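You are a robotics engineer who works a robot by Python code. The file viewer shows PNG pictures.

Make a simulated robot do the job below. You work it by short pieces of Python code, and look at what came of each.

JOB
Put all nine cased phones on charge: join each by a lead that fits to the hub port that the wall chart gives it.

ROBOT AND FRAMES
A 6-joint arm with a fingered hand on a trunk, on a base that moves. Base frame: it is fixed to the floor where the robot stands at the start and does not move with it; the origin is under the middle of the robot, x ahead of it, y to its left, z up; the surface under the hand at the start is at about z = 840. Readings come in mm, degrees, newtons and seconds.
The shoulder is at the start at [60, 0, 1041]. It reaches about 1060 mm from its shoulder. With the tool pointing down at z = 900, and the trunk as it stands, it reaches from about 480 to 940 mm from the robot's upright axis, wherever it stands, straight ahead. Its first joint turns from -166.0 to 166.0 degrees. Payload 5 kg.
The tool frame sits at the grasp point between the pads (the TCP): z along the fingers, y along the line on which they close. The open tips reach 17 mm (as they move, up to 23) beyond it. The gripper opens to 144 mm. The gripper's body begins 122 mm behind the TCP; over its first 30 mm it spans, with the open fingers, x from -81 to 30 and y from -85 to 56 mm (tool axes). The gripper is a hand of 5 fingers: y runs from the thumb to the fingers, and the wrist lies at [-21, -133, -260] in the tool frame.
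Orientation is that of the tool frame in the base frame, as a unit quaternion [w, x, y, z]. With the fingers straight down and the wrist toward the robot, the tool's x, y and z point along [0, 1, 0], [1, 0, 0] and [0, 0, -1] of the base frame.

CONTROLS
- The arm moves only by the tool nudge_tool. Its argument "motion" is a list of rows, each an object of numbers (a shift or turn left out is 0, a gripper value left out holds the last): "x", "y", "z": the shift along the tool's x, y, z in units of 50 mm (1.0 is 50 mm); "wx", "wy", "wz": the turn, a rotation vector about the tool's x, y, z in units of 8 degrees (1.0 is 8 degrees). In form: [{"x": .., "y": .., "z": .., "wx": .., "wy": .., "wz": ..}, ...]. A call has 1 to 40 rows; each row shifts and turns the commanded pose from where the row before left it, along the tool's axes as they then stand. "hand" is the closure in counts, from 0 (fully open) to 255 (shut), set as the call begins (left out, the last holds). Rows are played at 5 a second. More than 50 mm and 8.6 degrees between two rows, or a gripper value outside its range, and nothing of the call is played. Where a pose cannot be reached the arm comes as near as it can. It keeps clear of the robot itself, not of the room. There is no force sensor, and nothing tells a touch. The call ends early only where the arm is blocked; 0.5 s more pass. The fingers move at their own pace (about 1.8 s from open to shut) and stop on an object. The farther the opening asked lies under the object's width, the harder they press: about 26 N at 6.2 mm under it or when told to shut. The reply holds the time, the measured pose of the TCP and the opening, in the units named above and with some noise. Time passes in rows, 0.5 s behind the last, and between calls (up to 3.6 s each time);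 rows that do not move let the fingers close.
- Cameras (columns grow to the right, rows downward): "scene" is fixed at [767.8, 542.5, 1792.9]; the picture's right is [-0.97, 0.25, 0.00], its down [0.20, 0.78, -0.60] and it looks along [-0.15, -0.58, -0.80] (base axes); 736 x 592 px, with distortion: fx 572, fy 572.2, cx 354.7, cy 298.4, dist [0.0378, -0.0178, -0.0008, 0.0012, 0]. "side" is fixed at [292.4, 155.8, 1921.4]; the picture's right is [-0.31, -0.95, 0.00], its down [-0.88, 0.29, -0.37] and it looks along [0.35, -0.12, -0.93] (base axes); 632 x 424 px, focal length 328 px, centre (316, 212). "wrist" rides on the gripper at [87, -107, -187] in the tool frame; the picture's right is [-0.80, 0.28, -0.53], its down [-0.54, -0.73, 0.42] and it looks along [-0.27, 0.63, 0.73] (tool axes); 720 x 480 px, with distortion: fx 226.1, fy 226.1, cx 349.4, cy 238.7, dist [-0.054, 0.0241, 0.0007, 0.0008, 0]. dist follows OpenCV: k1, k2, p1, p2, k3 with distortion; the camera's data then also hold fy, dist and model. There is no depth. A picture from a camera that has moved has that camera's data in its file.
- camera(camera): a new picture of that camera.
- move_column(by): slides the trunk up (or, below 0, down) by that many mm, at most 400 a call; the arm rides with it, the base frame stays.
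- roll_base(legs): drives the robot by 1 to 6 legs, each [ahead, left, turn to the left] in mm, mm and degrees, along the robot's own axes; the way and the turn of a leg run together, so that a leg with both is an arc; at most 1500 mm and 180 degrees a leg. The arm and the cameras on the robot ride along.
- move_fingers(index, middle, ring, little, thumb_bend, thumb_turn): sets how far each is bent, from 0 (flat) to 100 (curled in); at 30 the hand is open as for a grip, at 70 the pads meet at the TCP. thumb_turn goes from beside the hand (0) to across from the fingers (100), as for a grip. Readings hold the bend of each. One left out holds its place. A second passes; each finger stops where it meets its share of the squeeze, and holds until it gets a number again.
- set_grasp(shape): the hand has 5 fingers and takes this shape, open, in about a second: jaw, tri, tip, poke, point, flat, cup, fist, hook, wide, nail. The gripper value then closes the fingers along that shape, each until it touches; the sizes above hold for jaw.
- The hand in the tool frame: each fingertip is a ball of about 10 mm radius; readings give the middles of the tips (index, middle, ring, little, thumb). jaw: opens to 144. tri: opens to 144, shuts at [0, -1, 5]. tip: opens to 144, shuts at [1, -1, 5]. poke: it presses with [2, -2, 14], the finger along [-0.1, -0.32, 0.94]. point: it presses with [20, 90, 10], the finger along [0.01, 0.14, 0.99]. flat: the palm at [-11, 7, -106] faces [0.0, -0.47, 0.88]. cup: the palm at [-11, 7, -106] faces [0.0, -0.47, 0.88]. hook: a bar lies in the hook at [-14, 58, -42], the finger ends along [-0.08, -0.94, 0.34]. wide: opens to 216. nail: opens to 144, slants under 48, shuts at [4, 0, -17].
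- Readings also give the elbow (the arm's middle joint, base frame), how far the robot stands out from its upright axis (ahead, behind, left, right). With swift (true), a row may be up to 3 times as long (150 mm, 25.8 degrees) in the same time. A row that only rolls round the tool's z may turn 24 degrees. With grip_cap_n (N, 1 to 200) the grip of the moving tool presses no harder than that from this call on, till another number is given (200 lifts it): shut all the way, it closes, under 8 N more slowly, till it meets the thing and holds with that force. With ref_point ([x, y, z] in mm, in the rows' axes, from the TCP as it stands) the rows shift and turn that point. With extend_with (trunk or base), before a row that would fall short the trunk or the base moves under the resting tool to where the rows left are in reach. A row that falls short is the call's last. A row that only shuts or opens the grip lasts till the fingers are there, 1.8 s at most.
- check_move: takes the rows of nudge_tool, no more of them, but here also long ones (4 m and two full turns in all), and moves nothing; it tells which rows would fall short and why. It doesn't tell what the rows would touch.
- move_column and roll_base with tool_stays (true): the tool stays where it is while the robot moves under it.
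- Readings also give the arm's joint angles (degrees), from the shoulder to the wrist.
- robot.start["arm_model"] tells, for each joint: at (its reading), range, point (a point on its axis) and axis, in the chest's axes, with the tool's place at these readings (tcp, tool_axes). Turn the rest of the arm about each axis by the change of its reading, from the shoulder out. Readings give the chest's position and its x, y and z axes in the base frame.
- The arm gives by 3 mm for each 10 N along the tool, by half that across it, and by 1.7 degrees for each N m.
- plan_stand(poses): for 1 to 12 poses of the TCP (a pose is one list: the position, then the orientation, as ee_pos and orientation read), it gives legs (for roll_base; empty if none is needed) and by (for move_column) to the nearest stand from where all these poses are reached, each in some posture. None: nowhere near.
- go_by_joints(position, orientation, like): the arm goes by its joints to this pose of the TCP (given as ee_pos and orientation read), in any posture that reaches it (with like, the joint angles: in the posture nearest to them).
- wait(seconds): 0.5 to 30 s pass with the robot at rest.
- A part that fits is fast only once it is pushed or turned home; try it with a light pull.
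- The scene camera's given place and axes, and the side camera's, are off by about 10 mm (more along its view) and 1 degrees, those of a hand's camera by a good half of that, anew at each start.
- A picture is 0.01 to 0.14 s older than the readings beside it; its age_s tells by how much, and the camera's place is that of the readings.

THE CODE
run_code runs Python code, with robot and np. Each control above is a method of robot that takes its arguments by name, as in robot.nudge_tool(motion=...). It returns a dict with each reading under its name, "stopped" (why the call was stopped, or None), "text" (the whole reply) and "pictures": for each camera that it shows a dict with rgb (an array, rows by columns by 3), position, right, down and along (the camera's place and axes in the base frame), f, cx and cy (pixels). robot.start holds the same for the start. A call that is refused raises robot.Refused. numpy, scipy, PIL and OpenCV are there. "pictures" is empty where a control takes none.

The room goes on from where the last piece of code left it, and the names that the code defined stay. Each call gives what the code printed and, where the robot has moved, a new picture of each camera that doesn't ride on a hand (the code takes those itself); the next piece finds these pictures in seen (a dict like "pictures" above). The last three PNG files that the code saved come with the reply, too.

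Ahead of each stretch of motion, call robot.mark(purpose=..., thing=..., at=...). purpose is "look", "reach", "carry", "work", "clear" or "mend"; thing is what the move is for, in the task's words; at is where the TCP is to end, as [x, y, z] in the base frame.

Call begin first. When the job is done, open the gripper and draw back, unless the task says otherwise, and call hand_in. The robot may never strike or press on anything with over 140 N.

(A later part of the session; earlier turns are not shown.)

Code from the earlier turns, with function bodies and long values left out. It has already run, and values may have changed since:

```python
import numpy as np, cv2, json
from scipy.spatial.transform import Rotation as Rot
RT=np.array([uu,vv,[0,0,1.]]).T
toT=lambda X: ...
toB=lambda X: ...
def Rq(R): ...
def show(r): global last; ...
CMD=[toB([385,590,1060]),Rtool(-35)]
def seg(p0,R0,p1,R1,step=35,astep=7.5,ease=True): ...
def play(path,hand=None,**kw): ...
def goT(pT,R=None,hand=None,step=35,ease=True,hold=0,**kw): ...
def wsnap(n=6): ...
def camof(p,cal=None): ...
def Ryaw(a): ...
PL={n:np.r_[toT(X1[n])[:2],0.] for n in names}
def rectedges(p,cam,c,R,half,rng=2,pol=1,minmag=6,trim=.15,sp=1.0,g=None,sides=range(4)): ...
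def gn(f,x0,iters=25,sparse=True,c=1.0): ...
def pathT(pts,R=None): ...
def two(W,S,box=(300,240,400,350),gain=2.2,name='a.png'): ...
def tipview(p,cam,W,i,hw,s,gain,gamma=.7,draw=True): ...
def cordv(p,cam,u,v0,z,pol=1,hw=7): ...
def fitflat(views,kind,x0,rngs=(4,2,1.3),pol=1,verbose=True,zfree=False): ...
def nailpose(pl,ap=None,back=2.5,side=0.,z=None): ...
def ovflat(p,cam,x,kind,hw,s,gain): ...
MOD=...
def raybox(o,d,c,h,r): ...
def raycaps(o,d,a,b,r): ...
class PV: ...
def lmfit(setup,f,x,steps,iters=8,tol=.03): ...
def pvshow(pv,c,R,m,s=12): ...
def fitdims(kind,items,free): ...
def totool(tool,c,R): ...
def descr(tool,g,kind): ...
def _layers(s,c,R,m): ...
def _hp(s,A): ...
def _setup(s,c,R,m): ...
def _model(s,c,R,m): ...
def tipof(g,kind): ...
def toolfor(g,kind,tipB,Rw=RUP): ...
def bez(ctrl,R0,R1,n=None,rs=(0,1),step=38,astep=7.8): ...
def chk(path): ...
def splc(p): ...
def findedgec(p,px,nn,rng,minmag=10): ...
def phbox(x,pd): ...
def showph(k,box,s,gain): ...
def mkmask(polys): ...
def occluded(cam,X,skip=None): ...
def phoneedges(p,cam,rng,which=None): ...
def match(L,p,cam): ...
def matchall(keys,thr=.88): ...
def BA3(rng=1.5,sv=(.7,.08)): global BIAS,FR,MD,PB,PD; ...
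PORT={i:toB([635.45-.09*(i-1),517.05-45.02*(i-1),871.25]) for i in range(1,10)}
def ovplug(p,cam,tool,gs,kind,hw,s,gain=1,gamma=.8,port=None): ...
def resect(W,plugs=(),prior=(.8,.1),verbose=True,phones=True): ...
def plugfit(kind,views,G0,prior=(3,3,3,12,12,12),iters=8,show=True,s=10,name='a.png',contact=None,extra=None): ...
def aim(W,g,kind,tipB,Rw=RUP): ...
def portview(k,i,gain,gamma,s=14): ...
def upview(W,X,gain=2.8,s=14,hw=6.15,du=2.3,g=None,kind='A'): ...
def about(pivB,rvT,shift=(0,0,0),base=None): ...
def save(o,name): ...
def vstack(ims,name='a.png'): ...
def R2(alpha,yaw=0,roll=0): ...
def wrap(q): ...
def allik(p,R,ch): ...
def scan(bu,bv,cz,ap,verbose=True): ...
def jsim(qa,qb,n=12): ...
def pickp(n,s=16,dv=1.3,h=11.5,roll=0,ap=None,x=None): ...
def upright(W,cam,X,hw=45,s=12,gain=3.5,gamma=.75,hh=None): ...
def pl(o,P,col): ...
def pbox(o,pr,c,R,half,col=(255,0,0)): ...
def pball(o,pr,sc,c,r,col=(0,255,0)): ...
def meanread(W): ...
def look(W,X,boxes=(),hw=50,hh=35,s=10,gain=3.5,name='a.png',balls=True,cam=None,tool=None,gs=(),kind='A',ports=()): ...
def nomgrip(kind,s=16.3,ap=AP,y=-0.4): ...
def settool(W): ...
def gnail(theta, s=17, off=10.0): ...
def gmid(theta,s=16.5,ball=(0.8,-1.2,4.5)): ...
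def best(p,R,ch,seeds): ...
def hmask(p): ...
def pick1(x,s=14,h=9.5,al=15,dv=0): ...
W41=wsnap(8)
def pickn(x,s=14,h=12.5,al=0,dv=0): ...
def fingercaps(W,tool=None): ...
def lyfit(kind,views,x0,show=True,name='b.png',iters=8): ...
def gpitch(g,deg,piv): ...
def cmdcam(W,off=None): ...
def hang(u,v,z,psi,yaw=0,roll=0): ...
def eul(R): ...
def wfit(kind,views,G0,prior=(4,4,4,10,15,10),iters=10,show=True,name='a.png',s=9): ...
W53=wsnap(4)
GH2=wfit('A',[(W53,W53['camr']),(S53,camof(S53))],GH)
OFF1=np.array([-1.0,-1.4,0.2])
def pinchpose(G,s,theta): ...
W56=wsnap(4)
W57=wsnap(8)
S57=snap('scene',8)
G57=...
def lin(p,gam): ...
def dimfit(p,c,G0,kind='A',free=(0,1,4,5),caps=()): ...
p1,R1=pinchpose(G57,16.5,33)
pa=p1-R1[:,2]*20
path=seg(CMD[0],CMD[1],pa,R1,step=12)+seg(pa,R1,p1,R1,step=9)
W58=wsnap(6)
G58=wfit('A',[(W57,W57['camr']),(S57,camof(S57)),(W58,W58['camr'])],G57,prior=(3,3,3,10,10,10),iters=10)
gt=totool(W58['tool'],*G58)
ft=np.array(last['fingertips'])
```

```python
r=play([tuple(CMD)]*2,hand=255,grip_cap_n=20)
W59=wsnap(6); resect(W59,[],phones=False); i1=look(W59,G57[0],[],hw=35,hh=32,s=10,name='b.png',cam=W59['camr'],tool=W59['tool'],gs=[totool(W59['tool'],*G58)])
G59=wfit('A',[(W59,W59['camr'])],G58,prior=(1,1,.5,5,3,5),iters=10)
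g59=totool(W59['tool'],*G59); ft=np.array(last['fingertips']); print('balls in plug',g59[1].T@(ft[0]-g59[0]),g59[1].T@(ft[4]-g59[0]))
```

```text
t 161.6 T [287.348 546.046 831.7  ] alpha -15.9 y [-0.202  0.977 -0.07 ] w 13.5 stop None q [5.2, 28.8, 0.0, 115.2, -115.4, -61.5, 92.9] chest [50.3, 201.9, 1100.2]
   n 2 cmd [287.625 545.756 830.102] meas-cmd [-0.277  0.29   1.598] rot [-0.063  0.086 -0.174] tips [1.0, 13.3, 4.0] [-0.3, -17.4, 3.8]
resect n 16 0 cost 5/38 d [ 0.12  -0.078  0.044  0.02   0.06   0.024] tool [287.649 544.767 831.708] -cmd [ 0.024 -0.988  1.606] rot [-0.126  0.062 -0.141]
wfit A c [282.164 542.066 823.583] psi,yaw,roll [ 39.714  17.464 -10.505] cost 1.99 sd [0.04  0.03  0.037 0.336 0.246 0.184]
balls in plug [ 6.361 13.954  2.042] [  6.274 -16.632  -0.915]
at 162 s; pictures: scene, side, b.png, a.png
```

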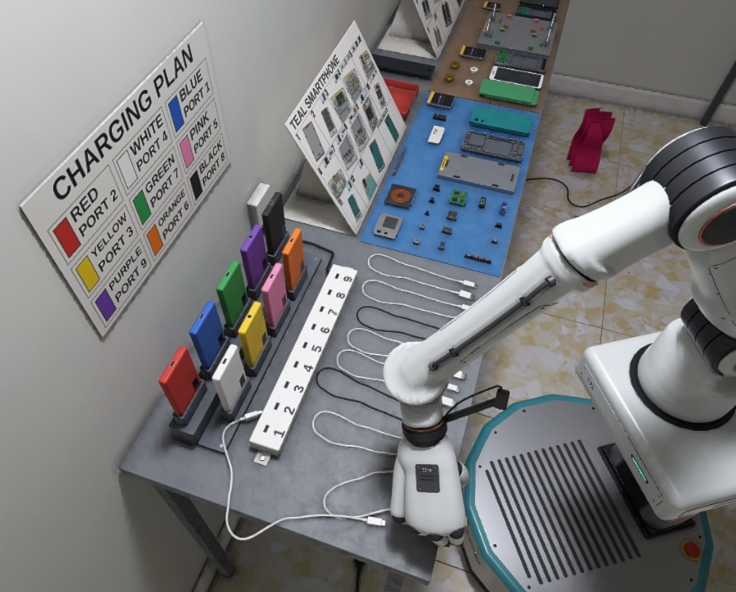

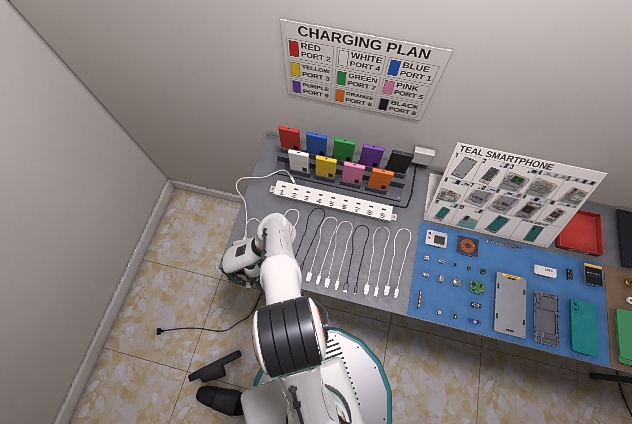

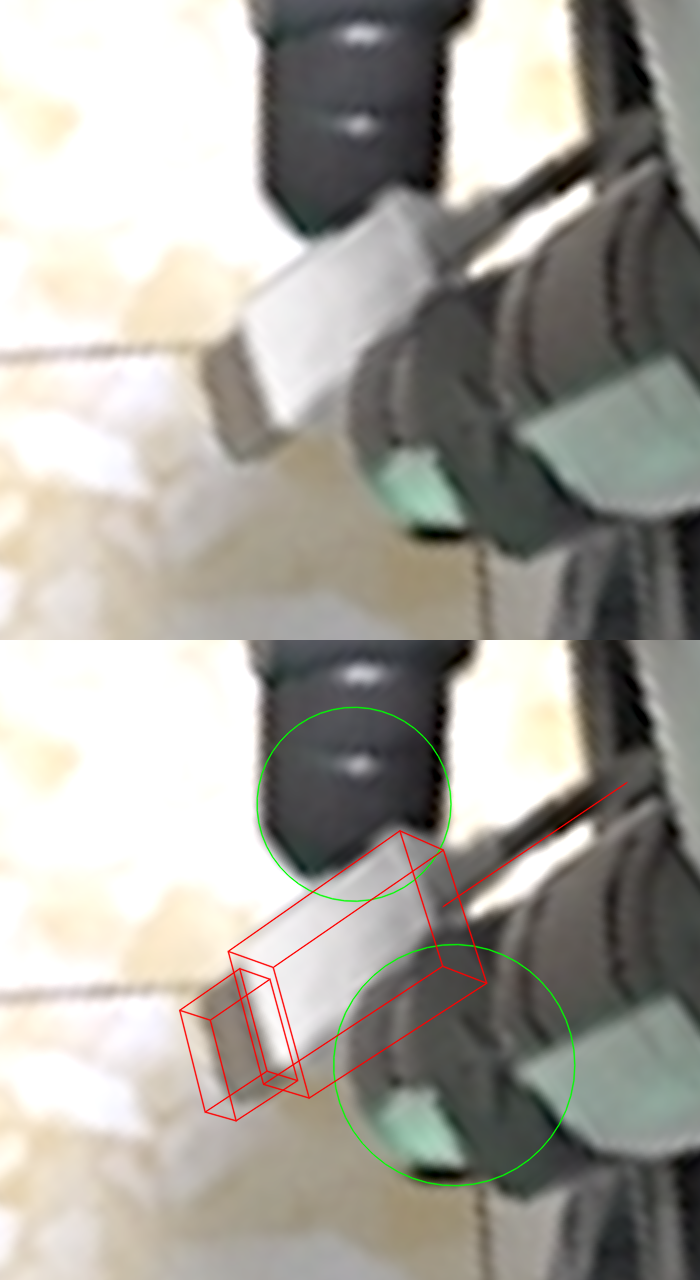

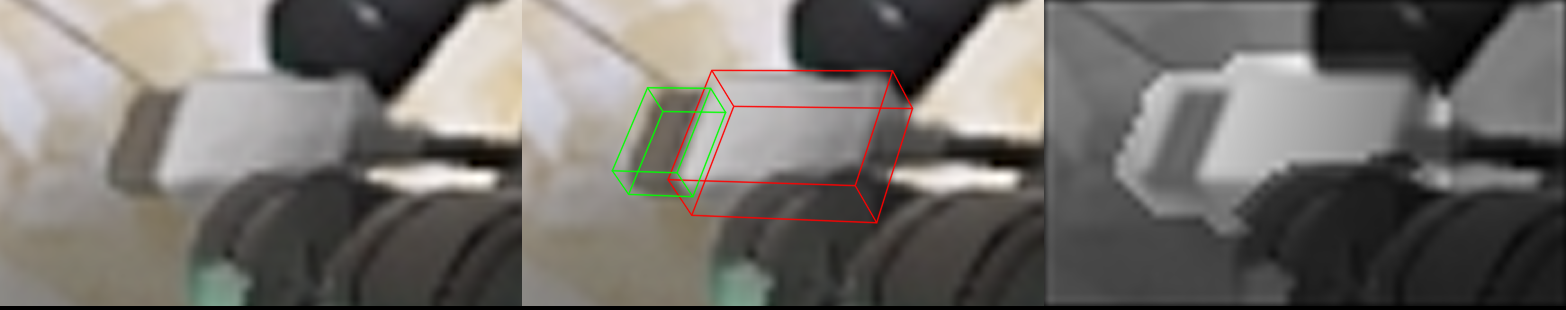

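```python
g=g59
pH,RH=toolfor(g,'A',PORT[2]+[0,0,8]); pH=pH-toB(OFF1); print(toT(pH),RT.T@RH)
robot.mark(purpose='carry',thing='hub plug of lead 2',at=(pH-[0,0,17]).round().tolist())
p0=CMD[0].copy()
path=bez([p0,p0+toB([0,0,110]),pH+toB([-110,25,75]),pH+toB([-10,0,35]),pH],CMD[1],RH,rs=(0.1,.85),astep=7,step=36); chk(path)
k=6
r=play(path[:k]); W60=wsnap(3); settool(W60); i1=look(W60,None,[],hw=35,hh=35,s=9,name=None,gs=[g],tool=W60['tool'],balls=False)
if r['gripper_width']>11:
    r=play(path[k:]); W61=wsnap(12); resect(W61,[]); save(W61['rgb'],'w.png')
    i2=look(W61,PORT[2]+[0,0,20],[],hw=35,hh=35,s=9,name=None,gs=[g],tool=W61['tool'],cam=W61['camr'],balls=False,ports=[PORT[2]],gain=2)
    save(np.vstack([i1,i2]),'a.png')
else: save(i1,'a.png')
```

```text
[633.841 473.909 909.79 ] [[-0.837 -0.064  0.543]
 [-0.037  0.997  0.061]
 [-0.545  0.031 -0.838]]
   rows 18 max joint step 8 smin 0.24 [   5.   19.  102. -120.  -67.   35.] [ 23.  31. 115. -93. -41.  99.] cam z min 1016
t 163.3 T [384.377 526.381 926.1  ] alpha -3.9 y [-0.16   0.986 -0.055] w 13.6 stop None q [11.0, 19.6, 0.0, 109.7, -119.5, -64.6, 95.1] chest [50.3, 201.7, 1100.2]
   n 6 cmd [383.868 526.21  927.749] meas-cmd [ 0.509  0.171 -1.649] rot [ 0.026  0.255 -0.19 ] tips [1.8, 13.6, 4.9] [-0.3, -17.4, 3.8]
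t 166.3 T [633.101 472.862 907.8  ] alpha 32.8 y [-0.06   0.998  0.032] w 13.6 stop None q [22.7, 31.1, 0.0, 101.5, -92.9, -41.8, 35.5] chest [50.5, 203.5, 1102.3]
   n 12 cmd [633.841 473.909 909.79 ] meas-cmd [-0.74  -1.047 -1.99 ] rot [ 0.049  0.127 -0.238] tips [1.8, 13.6, 4.9] [-0.3, -17.4, 3.8]
resect n 10 5 cost 32/116 d [-0.111 -0.725 -0.174 -0.114  0.09  -0.031] tool [633.246 472.972 909.451] -cmd [-0.595 -0.937 -0.338] rot [ 0.052  0.092 -0.225]
at 166 s; pictures: scene, side, w.png, a.png
```

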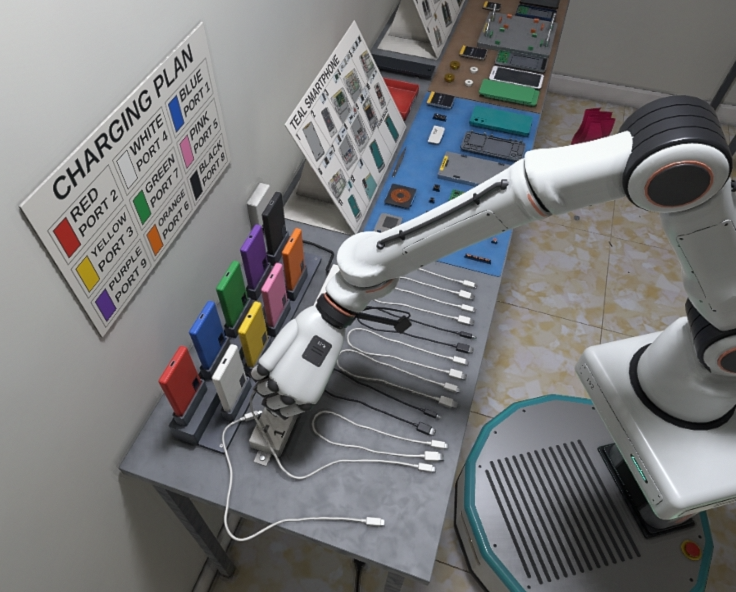

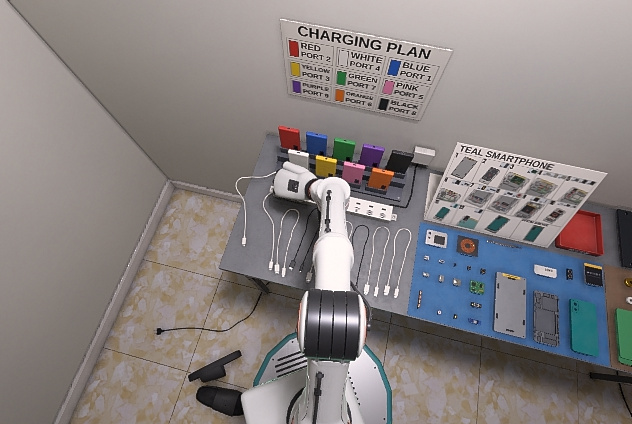

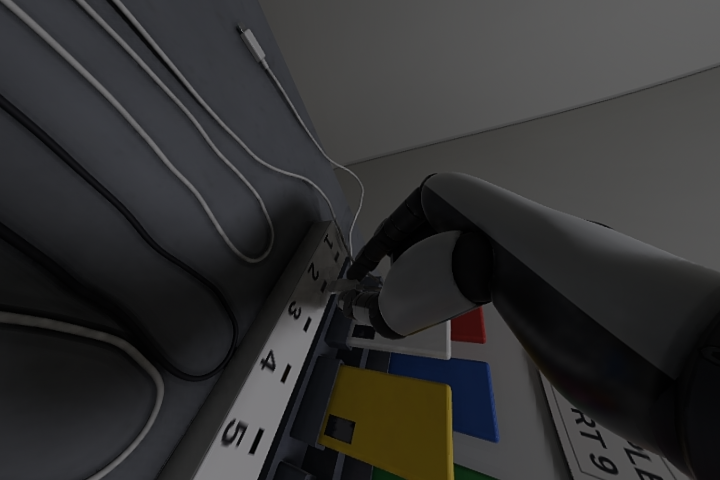

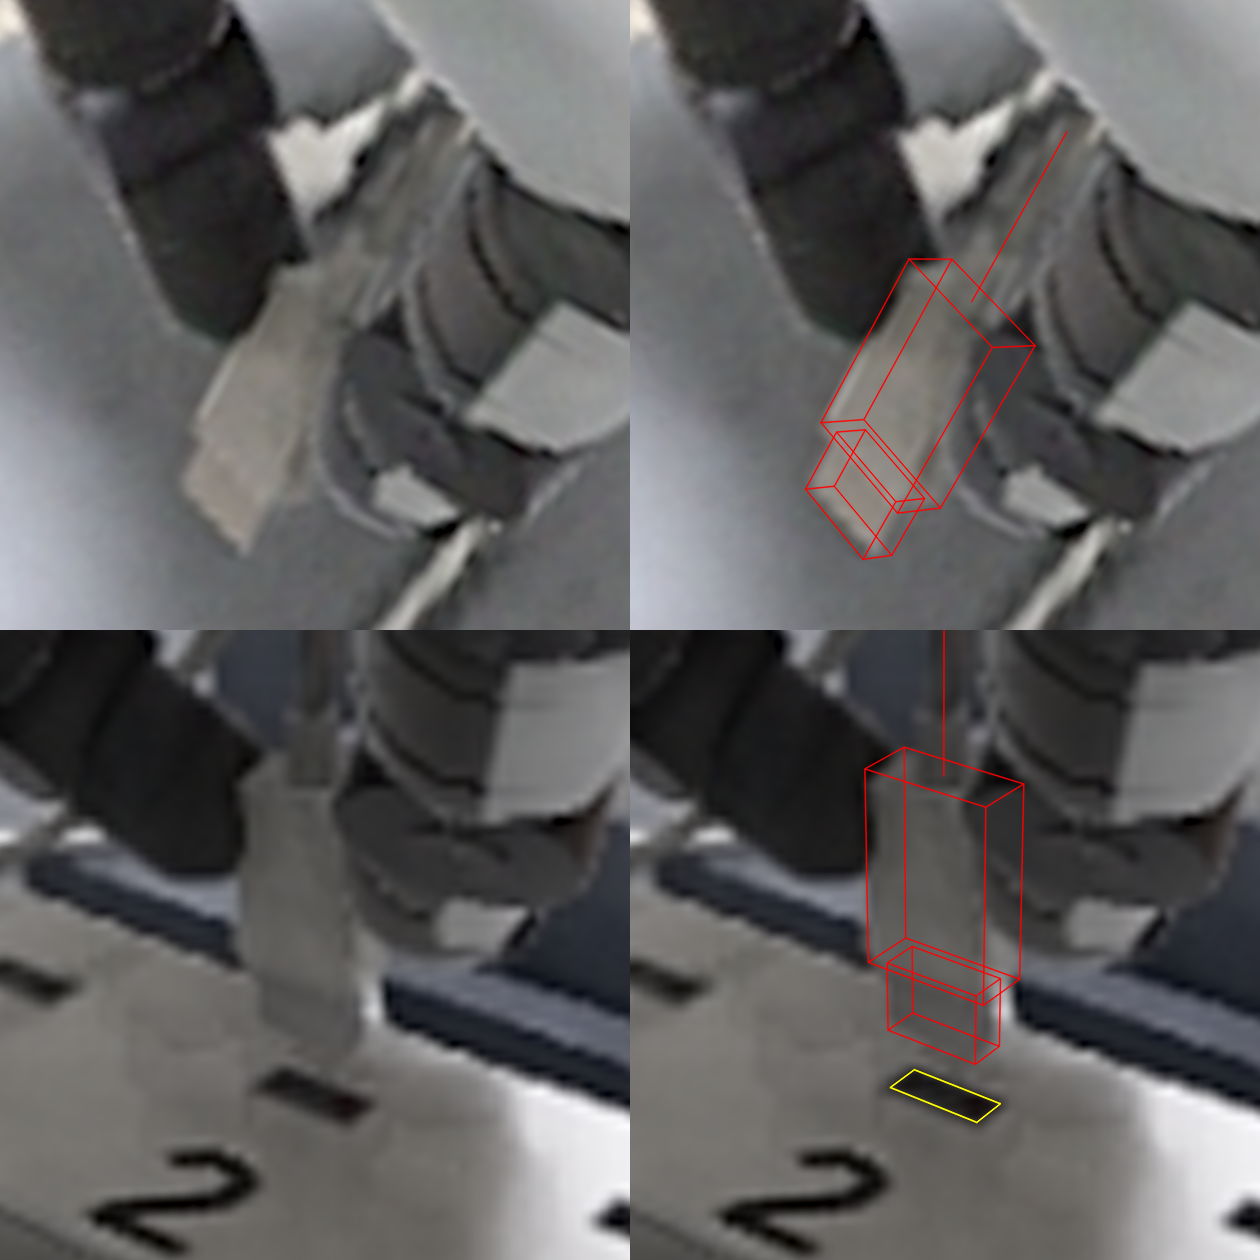

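```python
def hfit(kind,Ws,g0,prior=(1,1,.4,3,2,3),iters=8,show=True,name='a.png',s=10,zclip=None,ref=None):
    """in-hand pose from wrist pictures; prior is about ref (or g0), in plug axes"""
    m=MOD[kind]; c0,R0=ref or g0
    G=lambda x:(c0+R0@x[:3],R0@Rot.from_rotvec(np.radians(x[3:])).as_matrix())
    wp_=lambda t,g:(t[0]+t[1]@g[0],t[1]@g[1])
    x0=np.r_[R0.T@(g0[0]-c0),np.degrees(Rot.from_matrix(R0.T@g0[1]).as_rotvec())]
    pv=[(PV(W,W['camr'],*wp_(W['tool'],g0),m,caps=fingercaps(W),zclip=zclip),W['tool']) for W in Ws]
    def su(x):
        for v,t in pv: v.setup(*wp_(t,G(x)),m)
    x,sd,cost=lmfit(su,lambda x:np.concatenate([v.res(*wp_(t,G(x)),m) for v,t in pv]+[np.tile(x/np.array(prior)*.7,50)]),x0,[.2,.2,.2,1,1,1],iters)
    g=G(x); su(x); ft=np.array(Ws[-1]['read']['fingertips'])
    print('hfit d',x,'cost %.2f'%cost,'tip',tipof(g,kind),'balls',(g[1].T@(ft[0]-g[0])).round(1),(g[1].T@(ft[4]-g[0])).round(1))
    if show: vstack([pvshow(v,*wp_(t,g),m,s) for v,t in pv],name)
    return g
print('g59 tip',tipof(g59,'A'),'g58 tip',tipof(totool(W58['tool'],*G58),'A'))
for Ws in ([W59],[W60],[W61],[W60,W61]):
    g61=hfit('A',Ws,g59); descr(W61['tool'],g61,'A')
print(toT(PORT[2]))
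def portfit(W,cam,X,half=(2.9,6.6),pol=-1,rngs=(2.5,1.5,1.2),verbose=True):
    x=np.array([0,0,half[0],half[1]],float)
    for rng in rngs:
        e=rectedges(W,cam,X+toB([x[0],x[1],0]),RT,np.array([x[2],x[3],0]),rng,pol,minmag=2,trim=.25,sp=.5)
        f=lambda x:np.r_[((cam.proj(X+toB([x[0],x[1],0])+(e['S']*np.array([x[2],x[3],0]))@RT.T)-e['q'])*e['nn']).sum(1)/.2,(x[2:]-half)/1.]
        x=gn(f,x,sparse=False).x
    if verbose: print('port du,dv,half',x,'n',len(e['S']))
    return x
for i in (1,2,3,4,5): portfit(W61,W61['camr'],PORT[i])
```

```text
g59 tip [14.668 -1.604 27.088] g58 tip [14.822 -1.532 28.123]
hfit d [-0.081  0.047 -0.133 -0.08   0.351 -0.036] cost 1.23 tip [14.705 -1.547 27.162] balls [ 6.4 13.9  2.2] [  6.4 -16.7  -0.8]
   centre [635.88  472.538 899.526] tip [635.719 472.57  878.627] axis [  0.8  -0.2 100. ] wide [  0.5 100.    0.2]
hfit d [-0.347 -0.282  0.112  1.828  0.611  0.281] cost 0.64 tip [15.15  -1.98  27.172] balls [ 5.6 14.6  1.7] [  6.5 -16.4  -0.4]
   centre [635.633 472.21  899.261] tip [635.378 472.124 878.362] axis [  1.2   0.4 100. ] wide [ -2.8 100.   -0.4]
hfit d [-0.394 -0.038 -0.063  0.644 -0.024 -1.084] cost 1.11 tip [14.81  -1.264 27.475] balls [ 5.3 14.4  2.1] [  7.  -16.5  -0.7]
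   centre [635.809 472.454 899.213] tip [635.783 472.868 878.317] axis [  0.1  -2.  100. ] wide [ -0.7 100.    2. ]
hfit d [-0.322 -0.336  0.107  2.221  0.69  -1.278] cost 1.08 tip [15.143 -1.465 27.16 ] balls [ 5.2 14.8  1.6] [  7.  -16.2  -0.3]
   centre [635.638 472.156 899.285] tip [635.346 472.637 878.393] axis [  1.4  -2.3 100. ] wide [-3.5 99.9  2.3]
[635.36 472.03 871.25]
port du,dv,half [-0.264 -0.127  3.033  7.037] n 24
port du,dv,half [-0.179  0.077  3.075  6.957] n 30
port du,dv,half [0.214 0.17  2.959 6.836] n 36
port du,dv,half [0.219 0.105 2.932 6.768] n 44
port du,dv,half [ 0.405 -0.039  2.959  6.649] n 62
at 166 s; pictures: a.png
```

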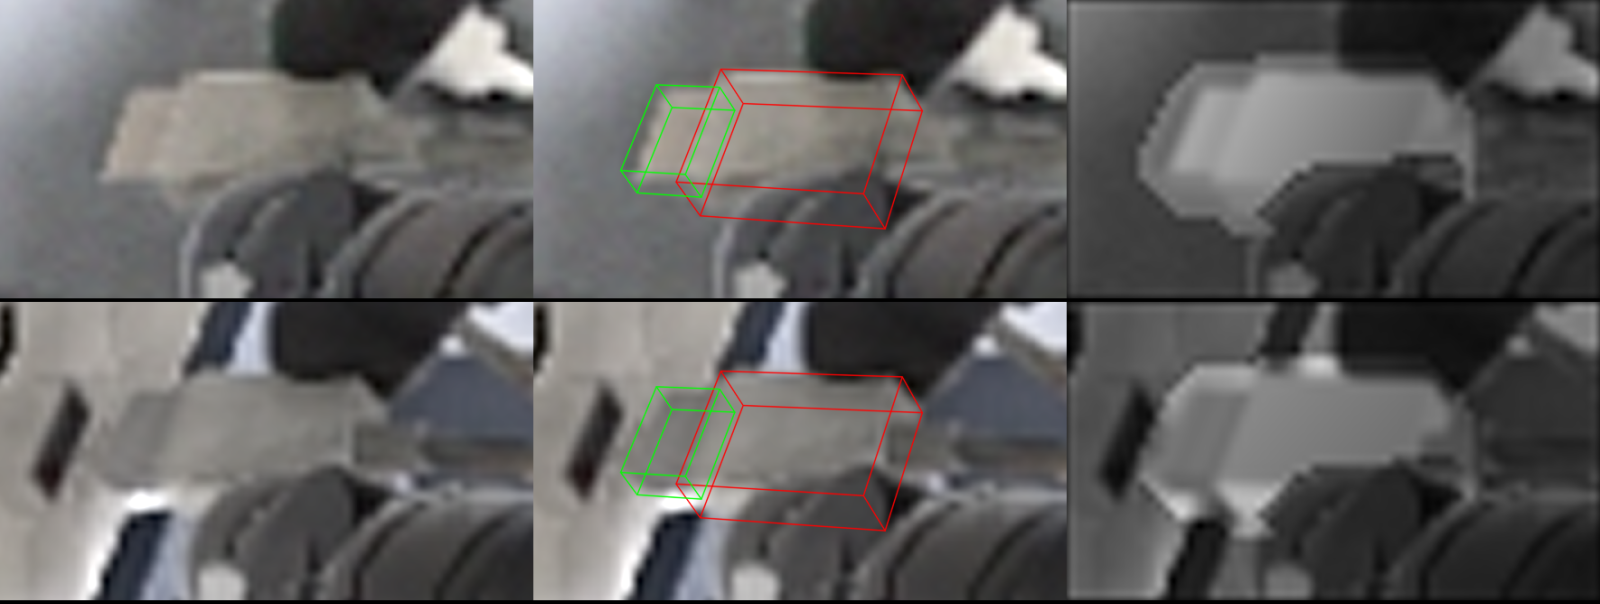

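```python
robot.mark(purpose='work',thing='hub plug of lead 2 into port 2',at=(CMD[0]-[0,0,17]).round().tolist())
g=g61; T0=toT(CMD[0])+[-.3,-.4,0]
r=play(pathT([T0+[0,0,-3],T0+[0,0,-6],T0+[0,0,-8.3],T0+[0,0,-10.2]]))
def inslook(g,kind,P,name='a.png',n=8,gain=2.2,hw=22,hh=26,s=14,phones=True):
    W=wsnap(n); resect(W,[],phones=phones); descr(W['tool'],g,kind)
    im=look(W,P+[0,0,12],[],hw=hw,hh=hh,s=s,name=name,gs=[g],kind=kind,tool=W['tool'],cam=W['camr'],balls=False,ports=[P],gain=gain)
    return W,im
W62,im=inslook(g,'A',PORT[2])
```

```text
t 167.3 T [633.156 472.778 900.8  ] alpha 32.8 y [-0.06   0.998  0.032] w 13.7 stop None q [22.8, 31.9, 0.0, 101.6, -91.5, -41.5, 33.7] chest [50.2, 203.5, 1102.4]
   n 4 cmd [633.541 473.509 899.59 ] meas-cmd [-0.386 -0.731  1.21 ] rot [ 0.049  0.127 -0.238] tips [1.8, 13.6, 4.9] [-0.3, -17.4, 3.8]
resect n 9 4 cost 35/113 d [-1.232 -0.861 -0.545 -0.132  0.123 -0.023] tool [632.872 472.639 901.167] -cmd [-0.669 -0.871  1.578] rot [ 0.105  0.084 -0.236]
   centre [635.265 471.832 891.001] tip [634.976 472.333 870.109] axis [  1.4  -2.4 100. ] wide [-3.4 99.9  2.4]
at 167 s; pictures: scene, side, a.png
```

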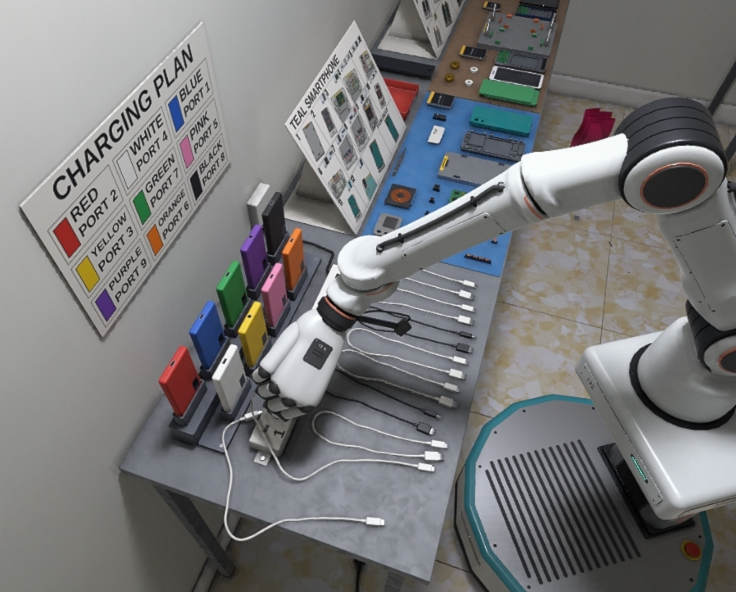

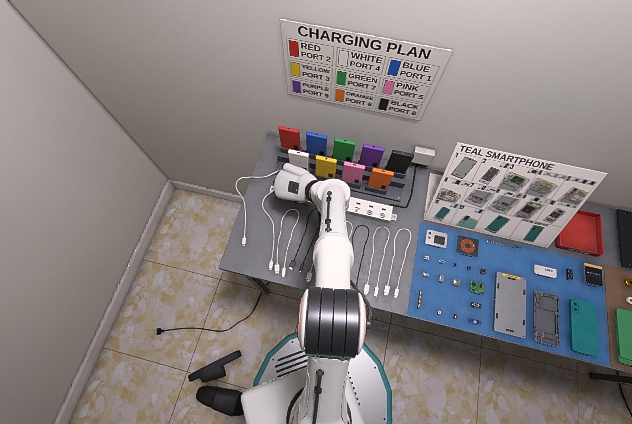

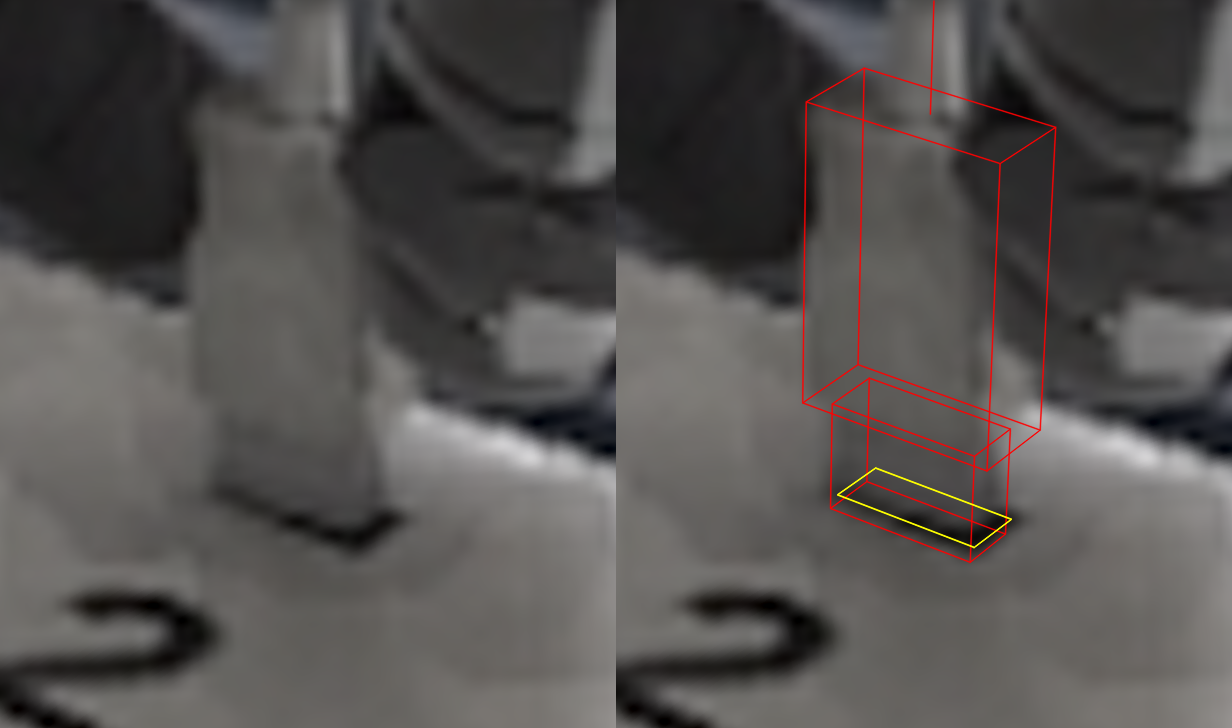

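```python
piv=PORT[2].copy(); B0=(CMD[0].copy(),CMD[1].copy())
a=about(piv,[0,0,-1.2],[0,-.2,3.0],B0); b=about(piv,[-1.0,-.5,-2.6],[-.15,-.65,2.6],B0); c_=about(piv,[-1.0,-.5,-2.6],[-.15,-.65,0.5],B0); d_=about(piv,[-1.0,-.5,-2.6],[-.15,-.65,-1.2],B0)
r=play([a,b,c_,d_])
W63,im=inslook(g,'A',PORT[2])
```

```text
t 168.5 T [633.387 471.499 898.9  ] alpha 33.6 y [-0.017  1.     0.014] w 12.8 stop None q [21.6, 31.0, 0.0, 103.2, -90.4, -37.2, 31.8] chest [50.2, 203.6, 1102.4]
   n 4 cmd [633.224 473.44  898.342] meas-cmd [ 0.163 -1.941  0.558] rot [ 0.032 -0.108 -0.109] tips [0.6, 14.4, 5.3] [0.2, -16.4, 4.7]
resect n 9 5 cost 30/116 d [ 0.461 -0.291  0.346 -0.1    0.102 -0.094] tool [632.991 472.148 899.872] -cmd [-0.233 -1.292  1.53 ] rot [ 0.025 -0.207 -0.169]
   centre [635.481 471.042 889.757] tip [635.491 471.155 868.857] axis [ -0.   -0.5 100. ] wide [  1.  100.    0.5]
at 169 s; pictures: scene, side, a.png
```

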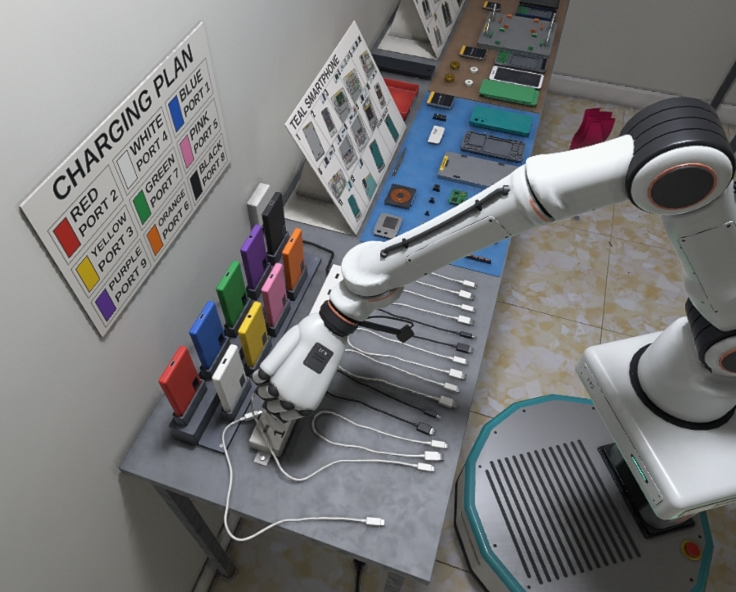

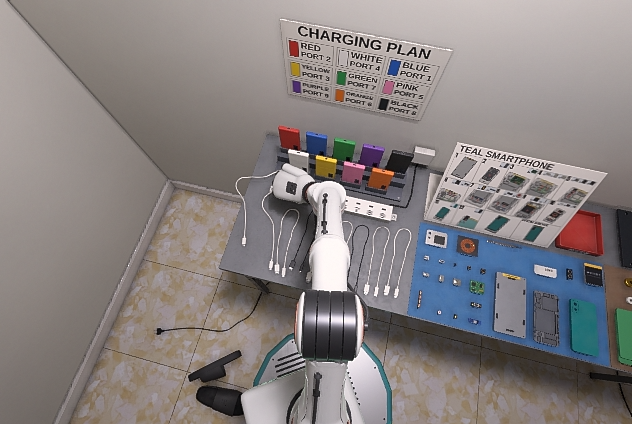

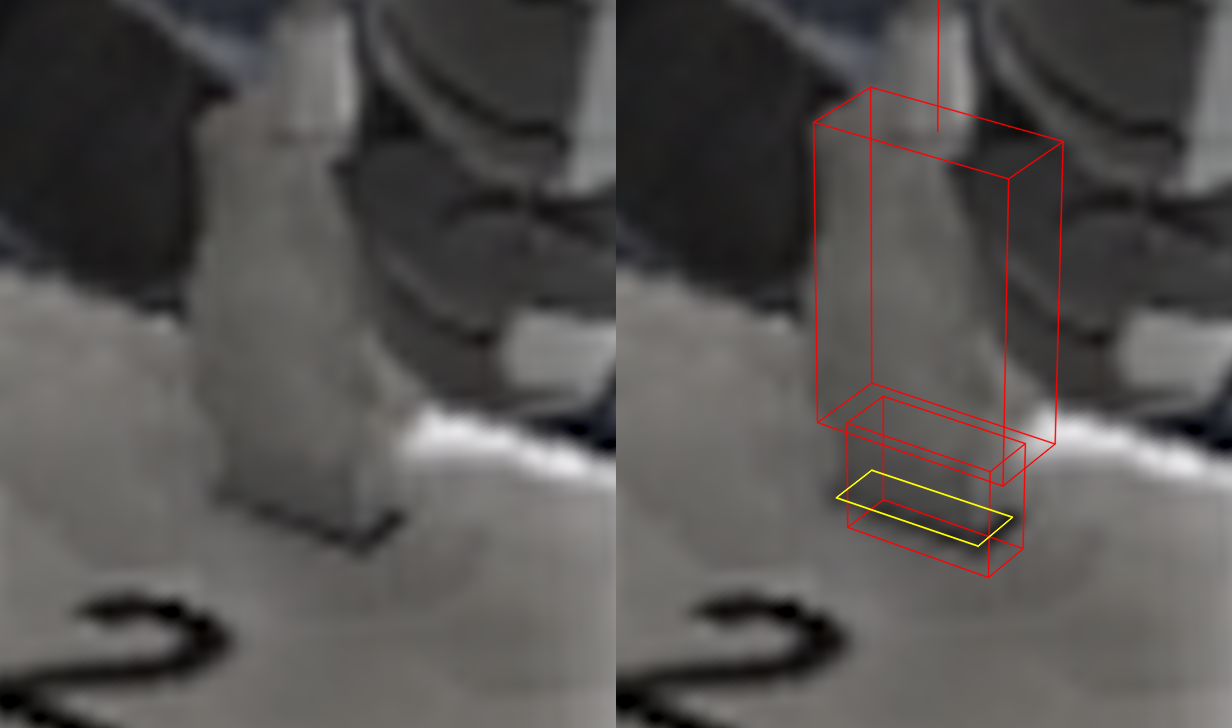

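```python
r=goT(toT(CMD[0])+[0,0,-4],step=2)
W64,im=inslook(g,'A',PORT[2])
```

```text
t 169.4 T [633.373 472.442 897.7  ] alpha 33.6 y [-0.015  1.     0.015] w 12.8 stop None q [21.6, 31.2, 0.0, 103.2, -89.8, -37.1, 31.1] chest [50.0, 202.8, 1101.3]
   n 3 cmd [633.224 473.44  894.342] meas-cmd [ 0.148 -0.998  3.358] rot [ 0.073 -0.129 -0.245] tips [0.6, 14.4, 5.3] [0.2, -16.4, 4.7]
resect n 9 5 cost 28/114 d [-0.347  0.02   0.985 -0.102  0.039 -0.002] tool [633.304 472.445 897.869] -cmd [ 0.079 -0.995  3.527] rot [ 0.008 -0.325 -0.241]
   centre [635.813 471.333 887.76 ] tip [635.867 471.439 866.861] axis [ -0.3  -0.5 100. ] wide [  1.1 100.    0.5]
at 169 s; pictures: scene, side, a.png
```

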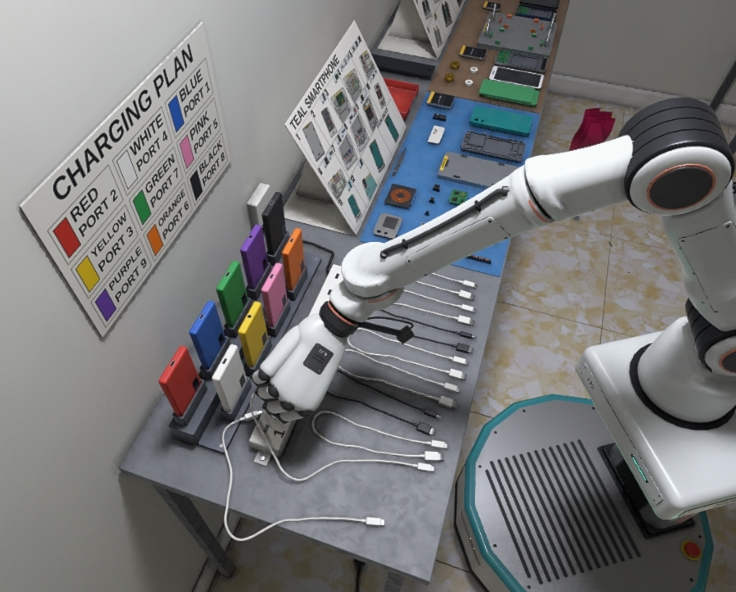

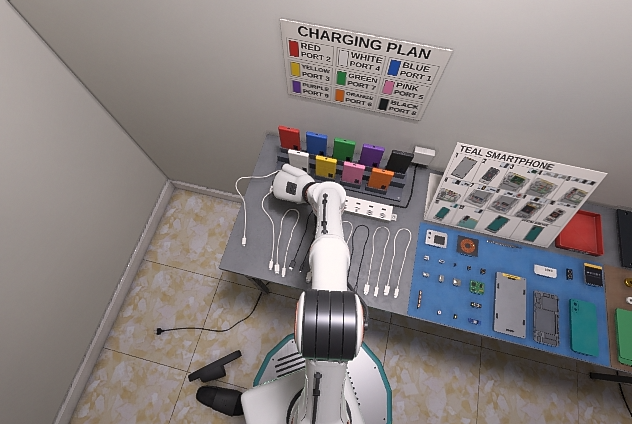

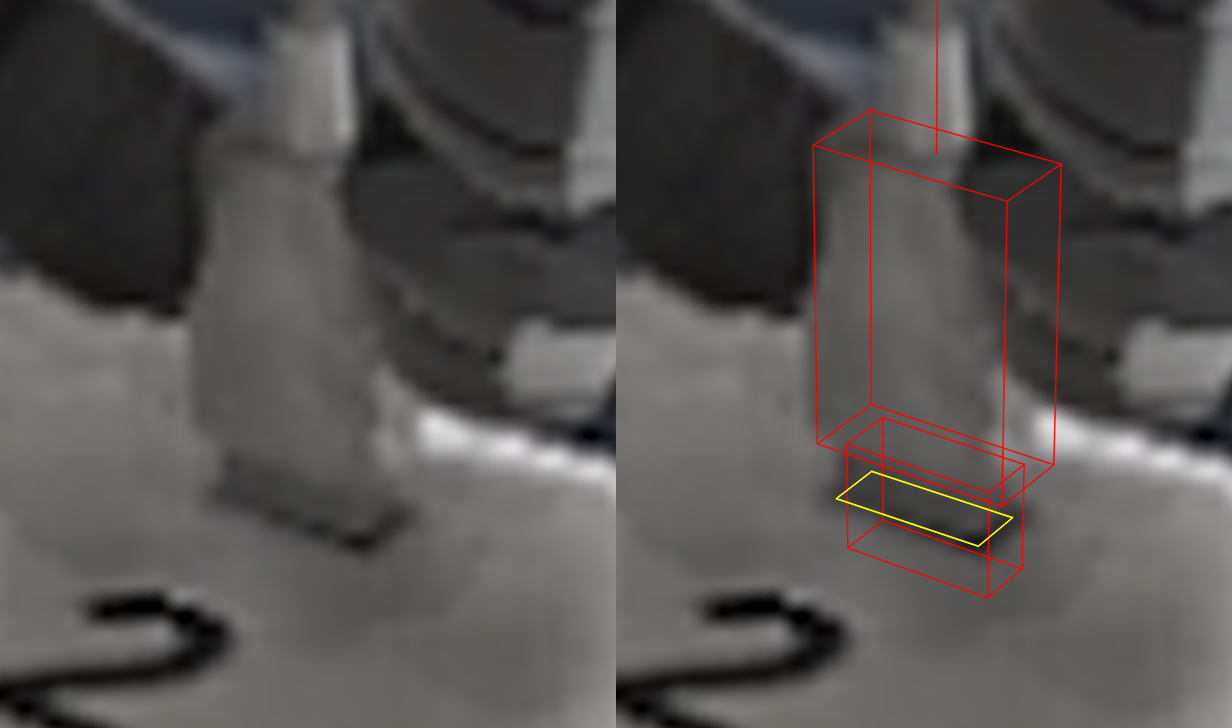

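```python
r=goT(toT(CMD[0])+[-.5,.5,-4],step=2)
W65,im=inslook(g,'A',PORT[2])
```

```text
t 170.4 T [633.64  473.686 896.9  ] alpha 33.7 y [-0.015  1.     0.015] w 12.8 stop None q [21.5, 31.3, 0.0, 103.4, -89.1, -37.0, 30.3] chest [49.8, 202.9, 1101.3]
   n 3 cmd [632.724 473.94  890.342] meas-cmd [ 0.915 -0.254  6.558] rot [ 0.105 -0.234 -0.237] tips [0.6, 14.4, 5.3] [-1.4, -15.8, 3.7]
resect n 8 5 cost 30/113 d [-0.64  -1.457 -0.208 -0.128  0.084 -0.05 ] tool [632.836 472.75  896.407] -cmd [ 0.111 -1.19   6.065] rot [ 0.073 -0.44  -0.259]
   centre [635.365 471.649 886.302] tip [635.46  471.779 865.402] axis [ -0.5  -0.6 100. ] wide [  1.1 100.    0.6]
at 170 s; pictures: scene, side, a.png
```

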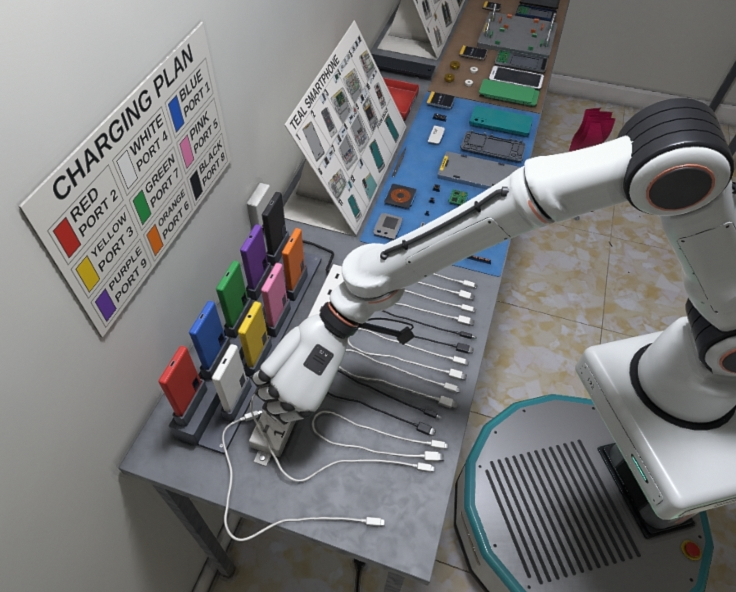

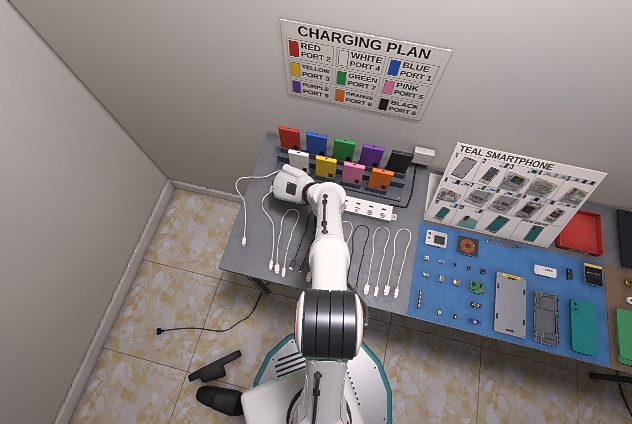

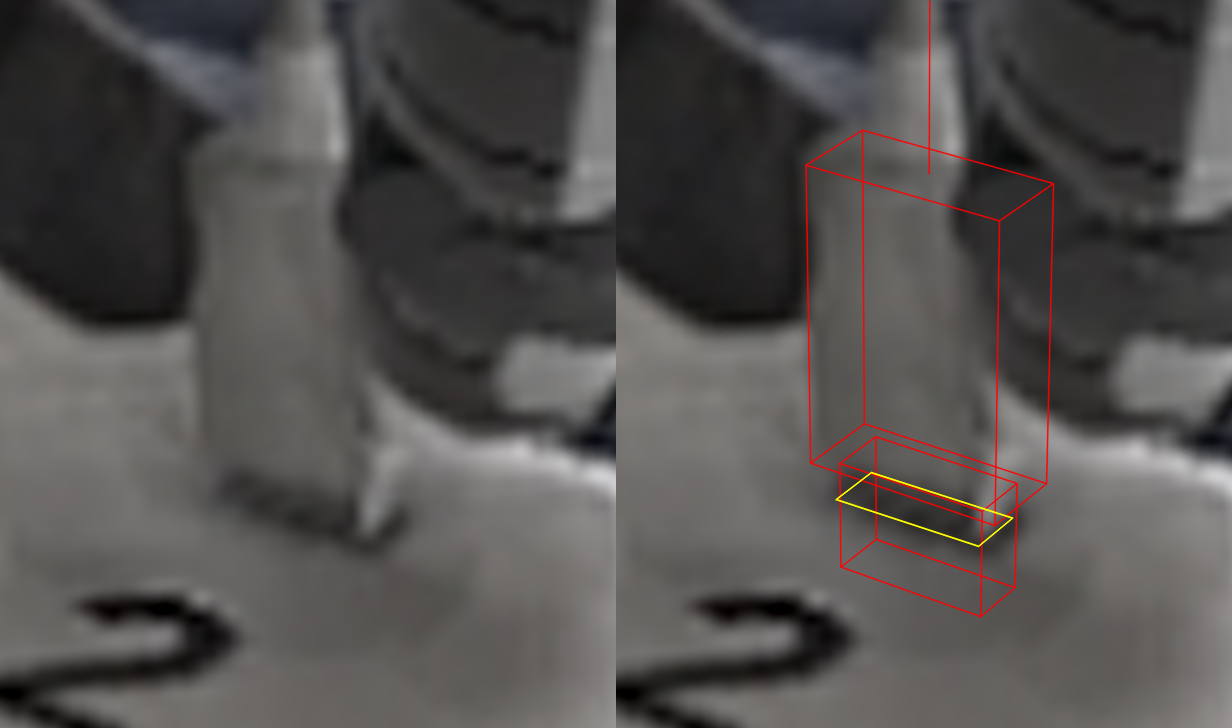

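```python
def force(W,off=(-.6,-1.0,-.3)):
    pt,R=W['tool']; cm=W['read']['cmd']; d=toT(pt-cm[0])-off; z=toT(R[:,2]); F=np.linalg.solve(.15*np.eye(3)+.15*np.outer(z,z),d); print('   force on hand',F.round(1)); return F
for W in (W62,W63,W64,W65): force(W)
r=goT(toT(CMD[0])+[2.0,0,0],step=1)
W66,im=inslook(g,'A',PORT[2]); force(W66)
```

```text
force on hand [2.4 1.2 8. ]
   force on hand [ 4.9 -1.9  8.5]
   force on hand [ 9.7  0.2 17.8]
   force on hand [13.8 -0.9 28.9]
t 171.2 T [635.901 472.767 895.   ] alpha 33.7 y [-0.015  1.     0.015] w 12.9 stop None q [21.6, 31.6, 0.0, 102.9, -89.6, -37.0, 30.8] chest [49.8, 202.9, 1101.3]
   n 3 cmd [634.724 473.94  890.342] meas-cmd [ 1.177 -1.173  4.658] rot [ 0.105 -0.234 -0.237] tips [0.6, 14.4, 5.3] [0.2, -16.3, 4.6]
resect n 8 5 cost 29/112 d [ 0.625  0.044  1.396 -0.058  0.069 -0.096] tool [634.63  472.879 896.258] -cmd [-0.094 -1.061  5.916] rot [ 0.056 -0.395 -0.26 ]
   centre [637.152 471.775 886.151] tip [637.231 471.899 865.252] axis [ -0.4  -0.6 100. ] wide [  1.1 100.    0.6]
   force on hand [12.4 -0.1 28. ]
at 171 s; pictures: scene, side, a.png
```

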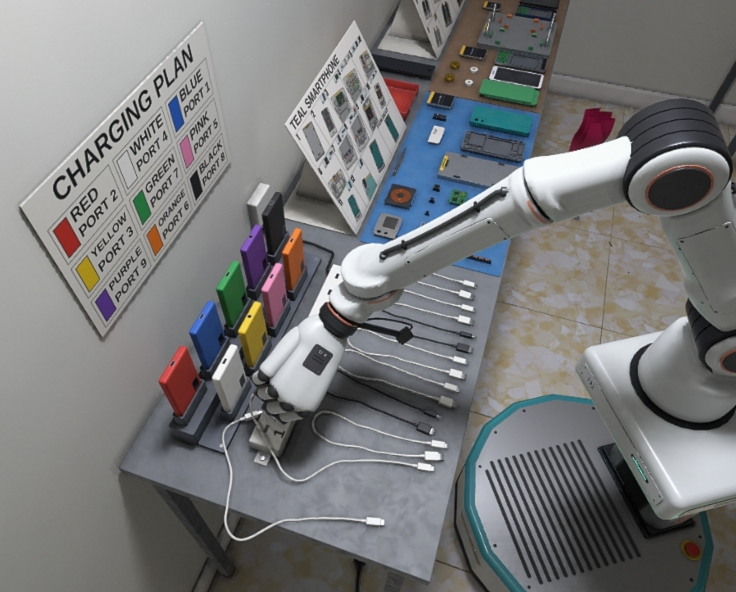

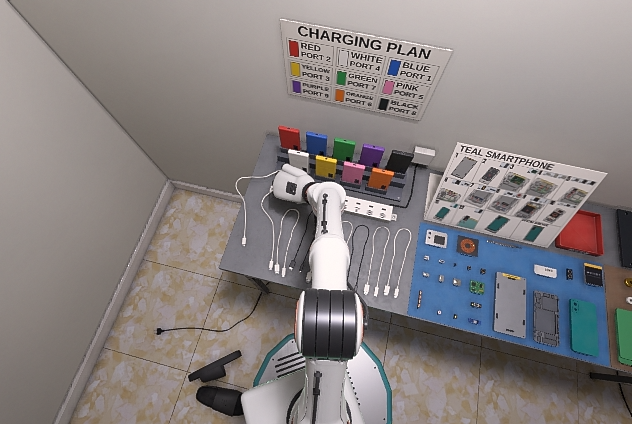

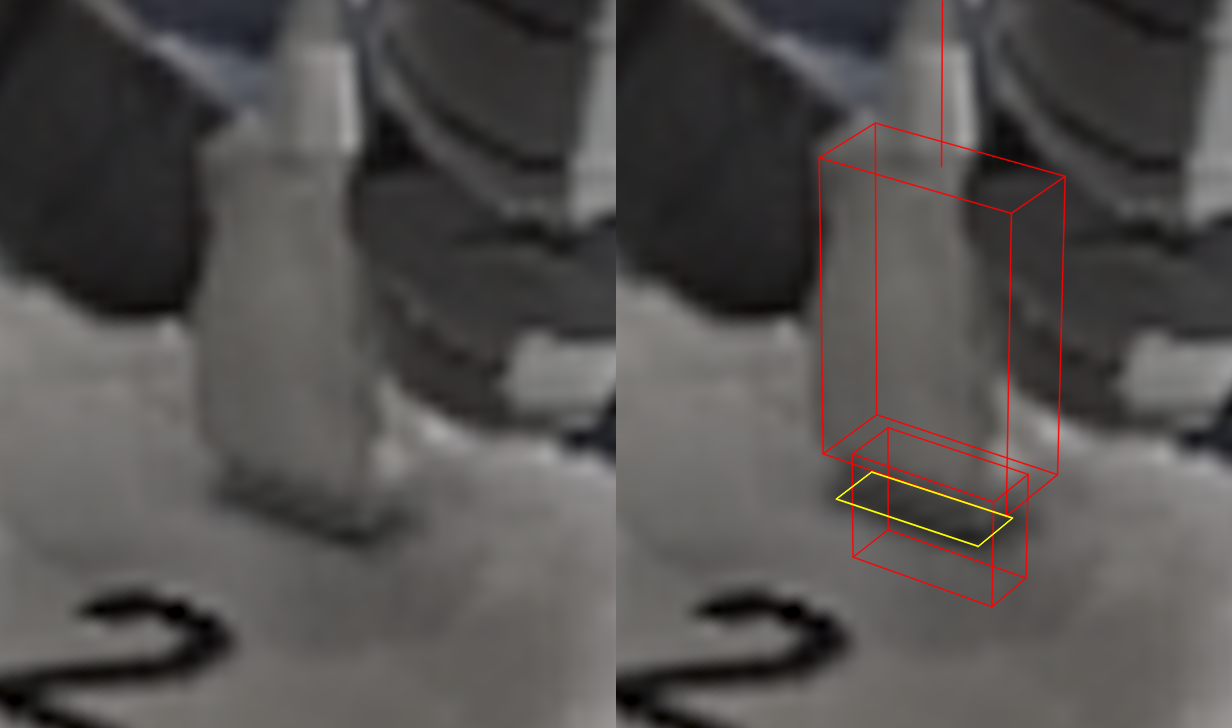

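```python
T0=toT(CMD[0]); r=play(pathT([T0+[-1.5,0,0],T0+[-1.7,0,-2],T0+[-1.7,0,-4]]),hand=255,grip_cap_n=30)
W67,im=inslook(g,'A',PORT[2])
```

```text
t 172.1 T [634.351 472.955 890.6  ] alpha 33.7 y [-0.015  1.     0.015] w 13.0 stop None q [21.6, 31.8, 0.0, 103.3, -88.5, -36.9, 29.5] chest [49.8, 202.8, 1101.3]
   n 3 cmd [633.024 473.94  886.342] meas-cmd [ 1.326 -0.985  4.258] rot [ 0.105 -0.234 -0.237] tips [1.3, 13.3, 4.8] [-0.2, -16.0, 2.4]
resect n 6 4 cost 20/102 d [-0.086 -0.687 -0.586 -0.053  0.125 -0.022] tool [633.209 472.749 892.213] -cmd [ 0.185 -1.19   5.871] rot [ 0.086 -0.524 -0.241]
   centre [635.753 471.651 882.111] tip [635.88  471.786 861.212] axis [ -0.6  -0.6 100. ] wide [  1.1 100.    0.7]
at 172 s; pictures: scene, side, a.png
```

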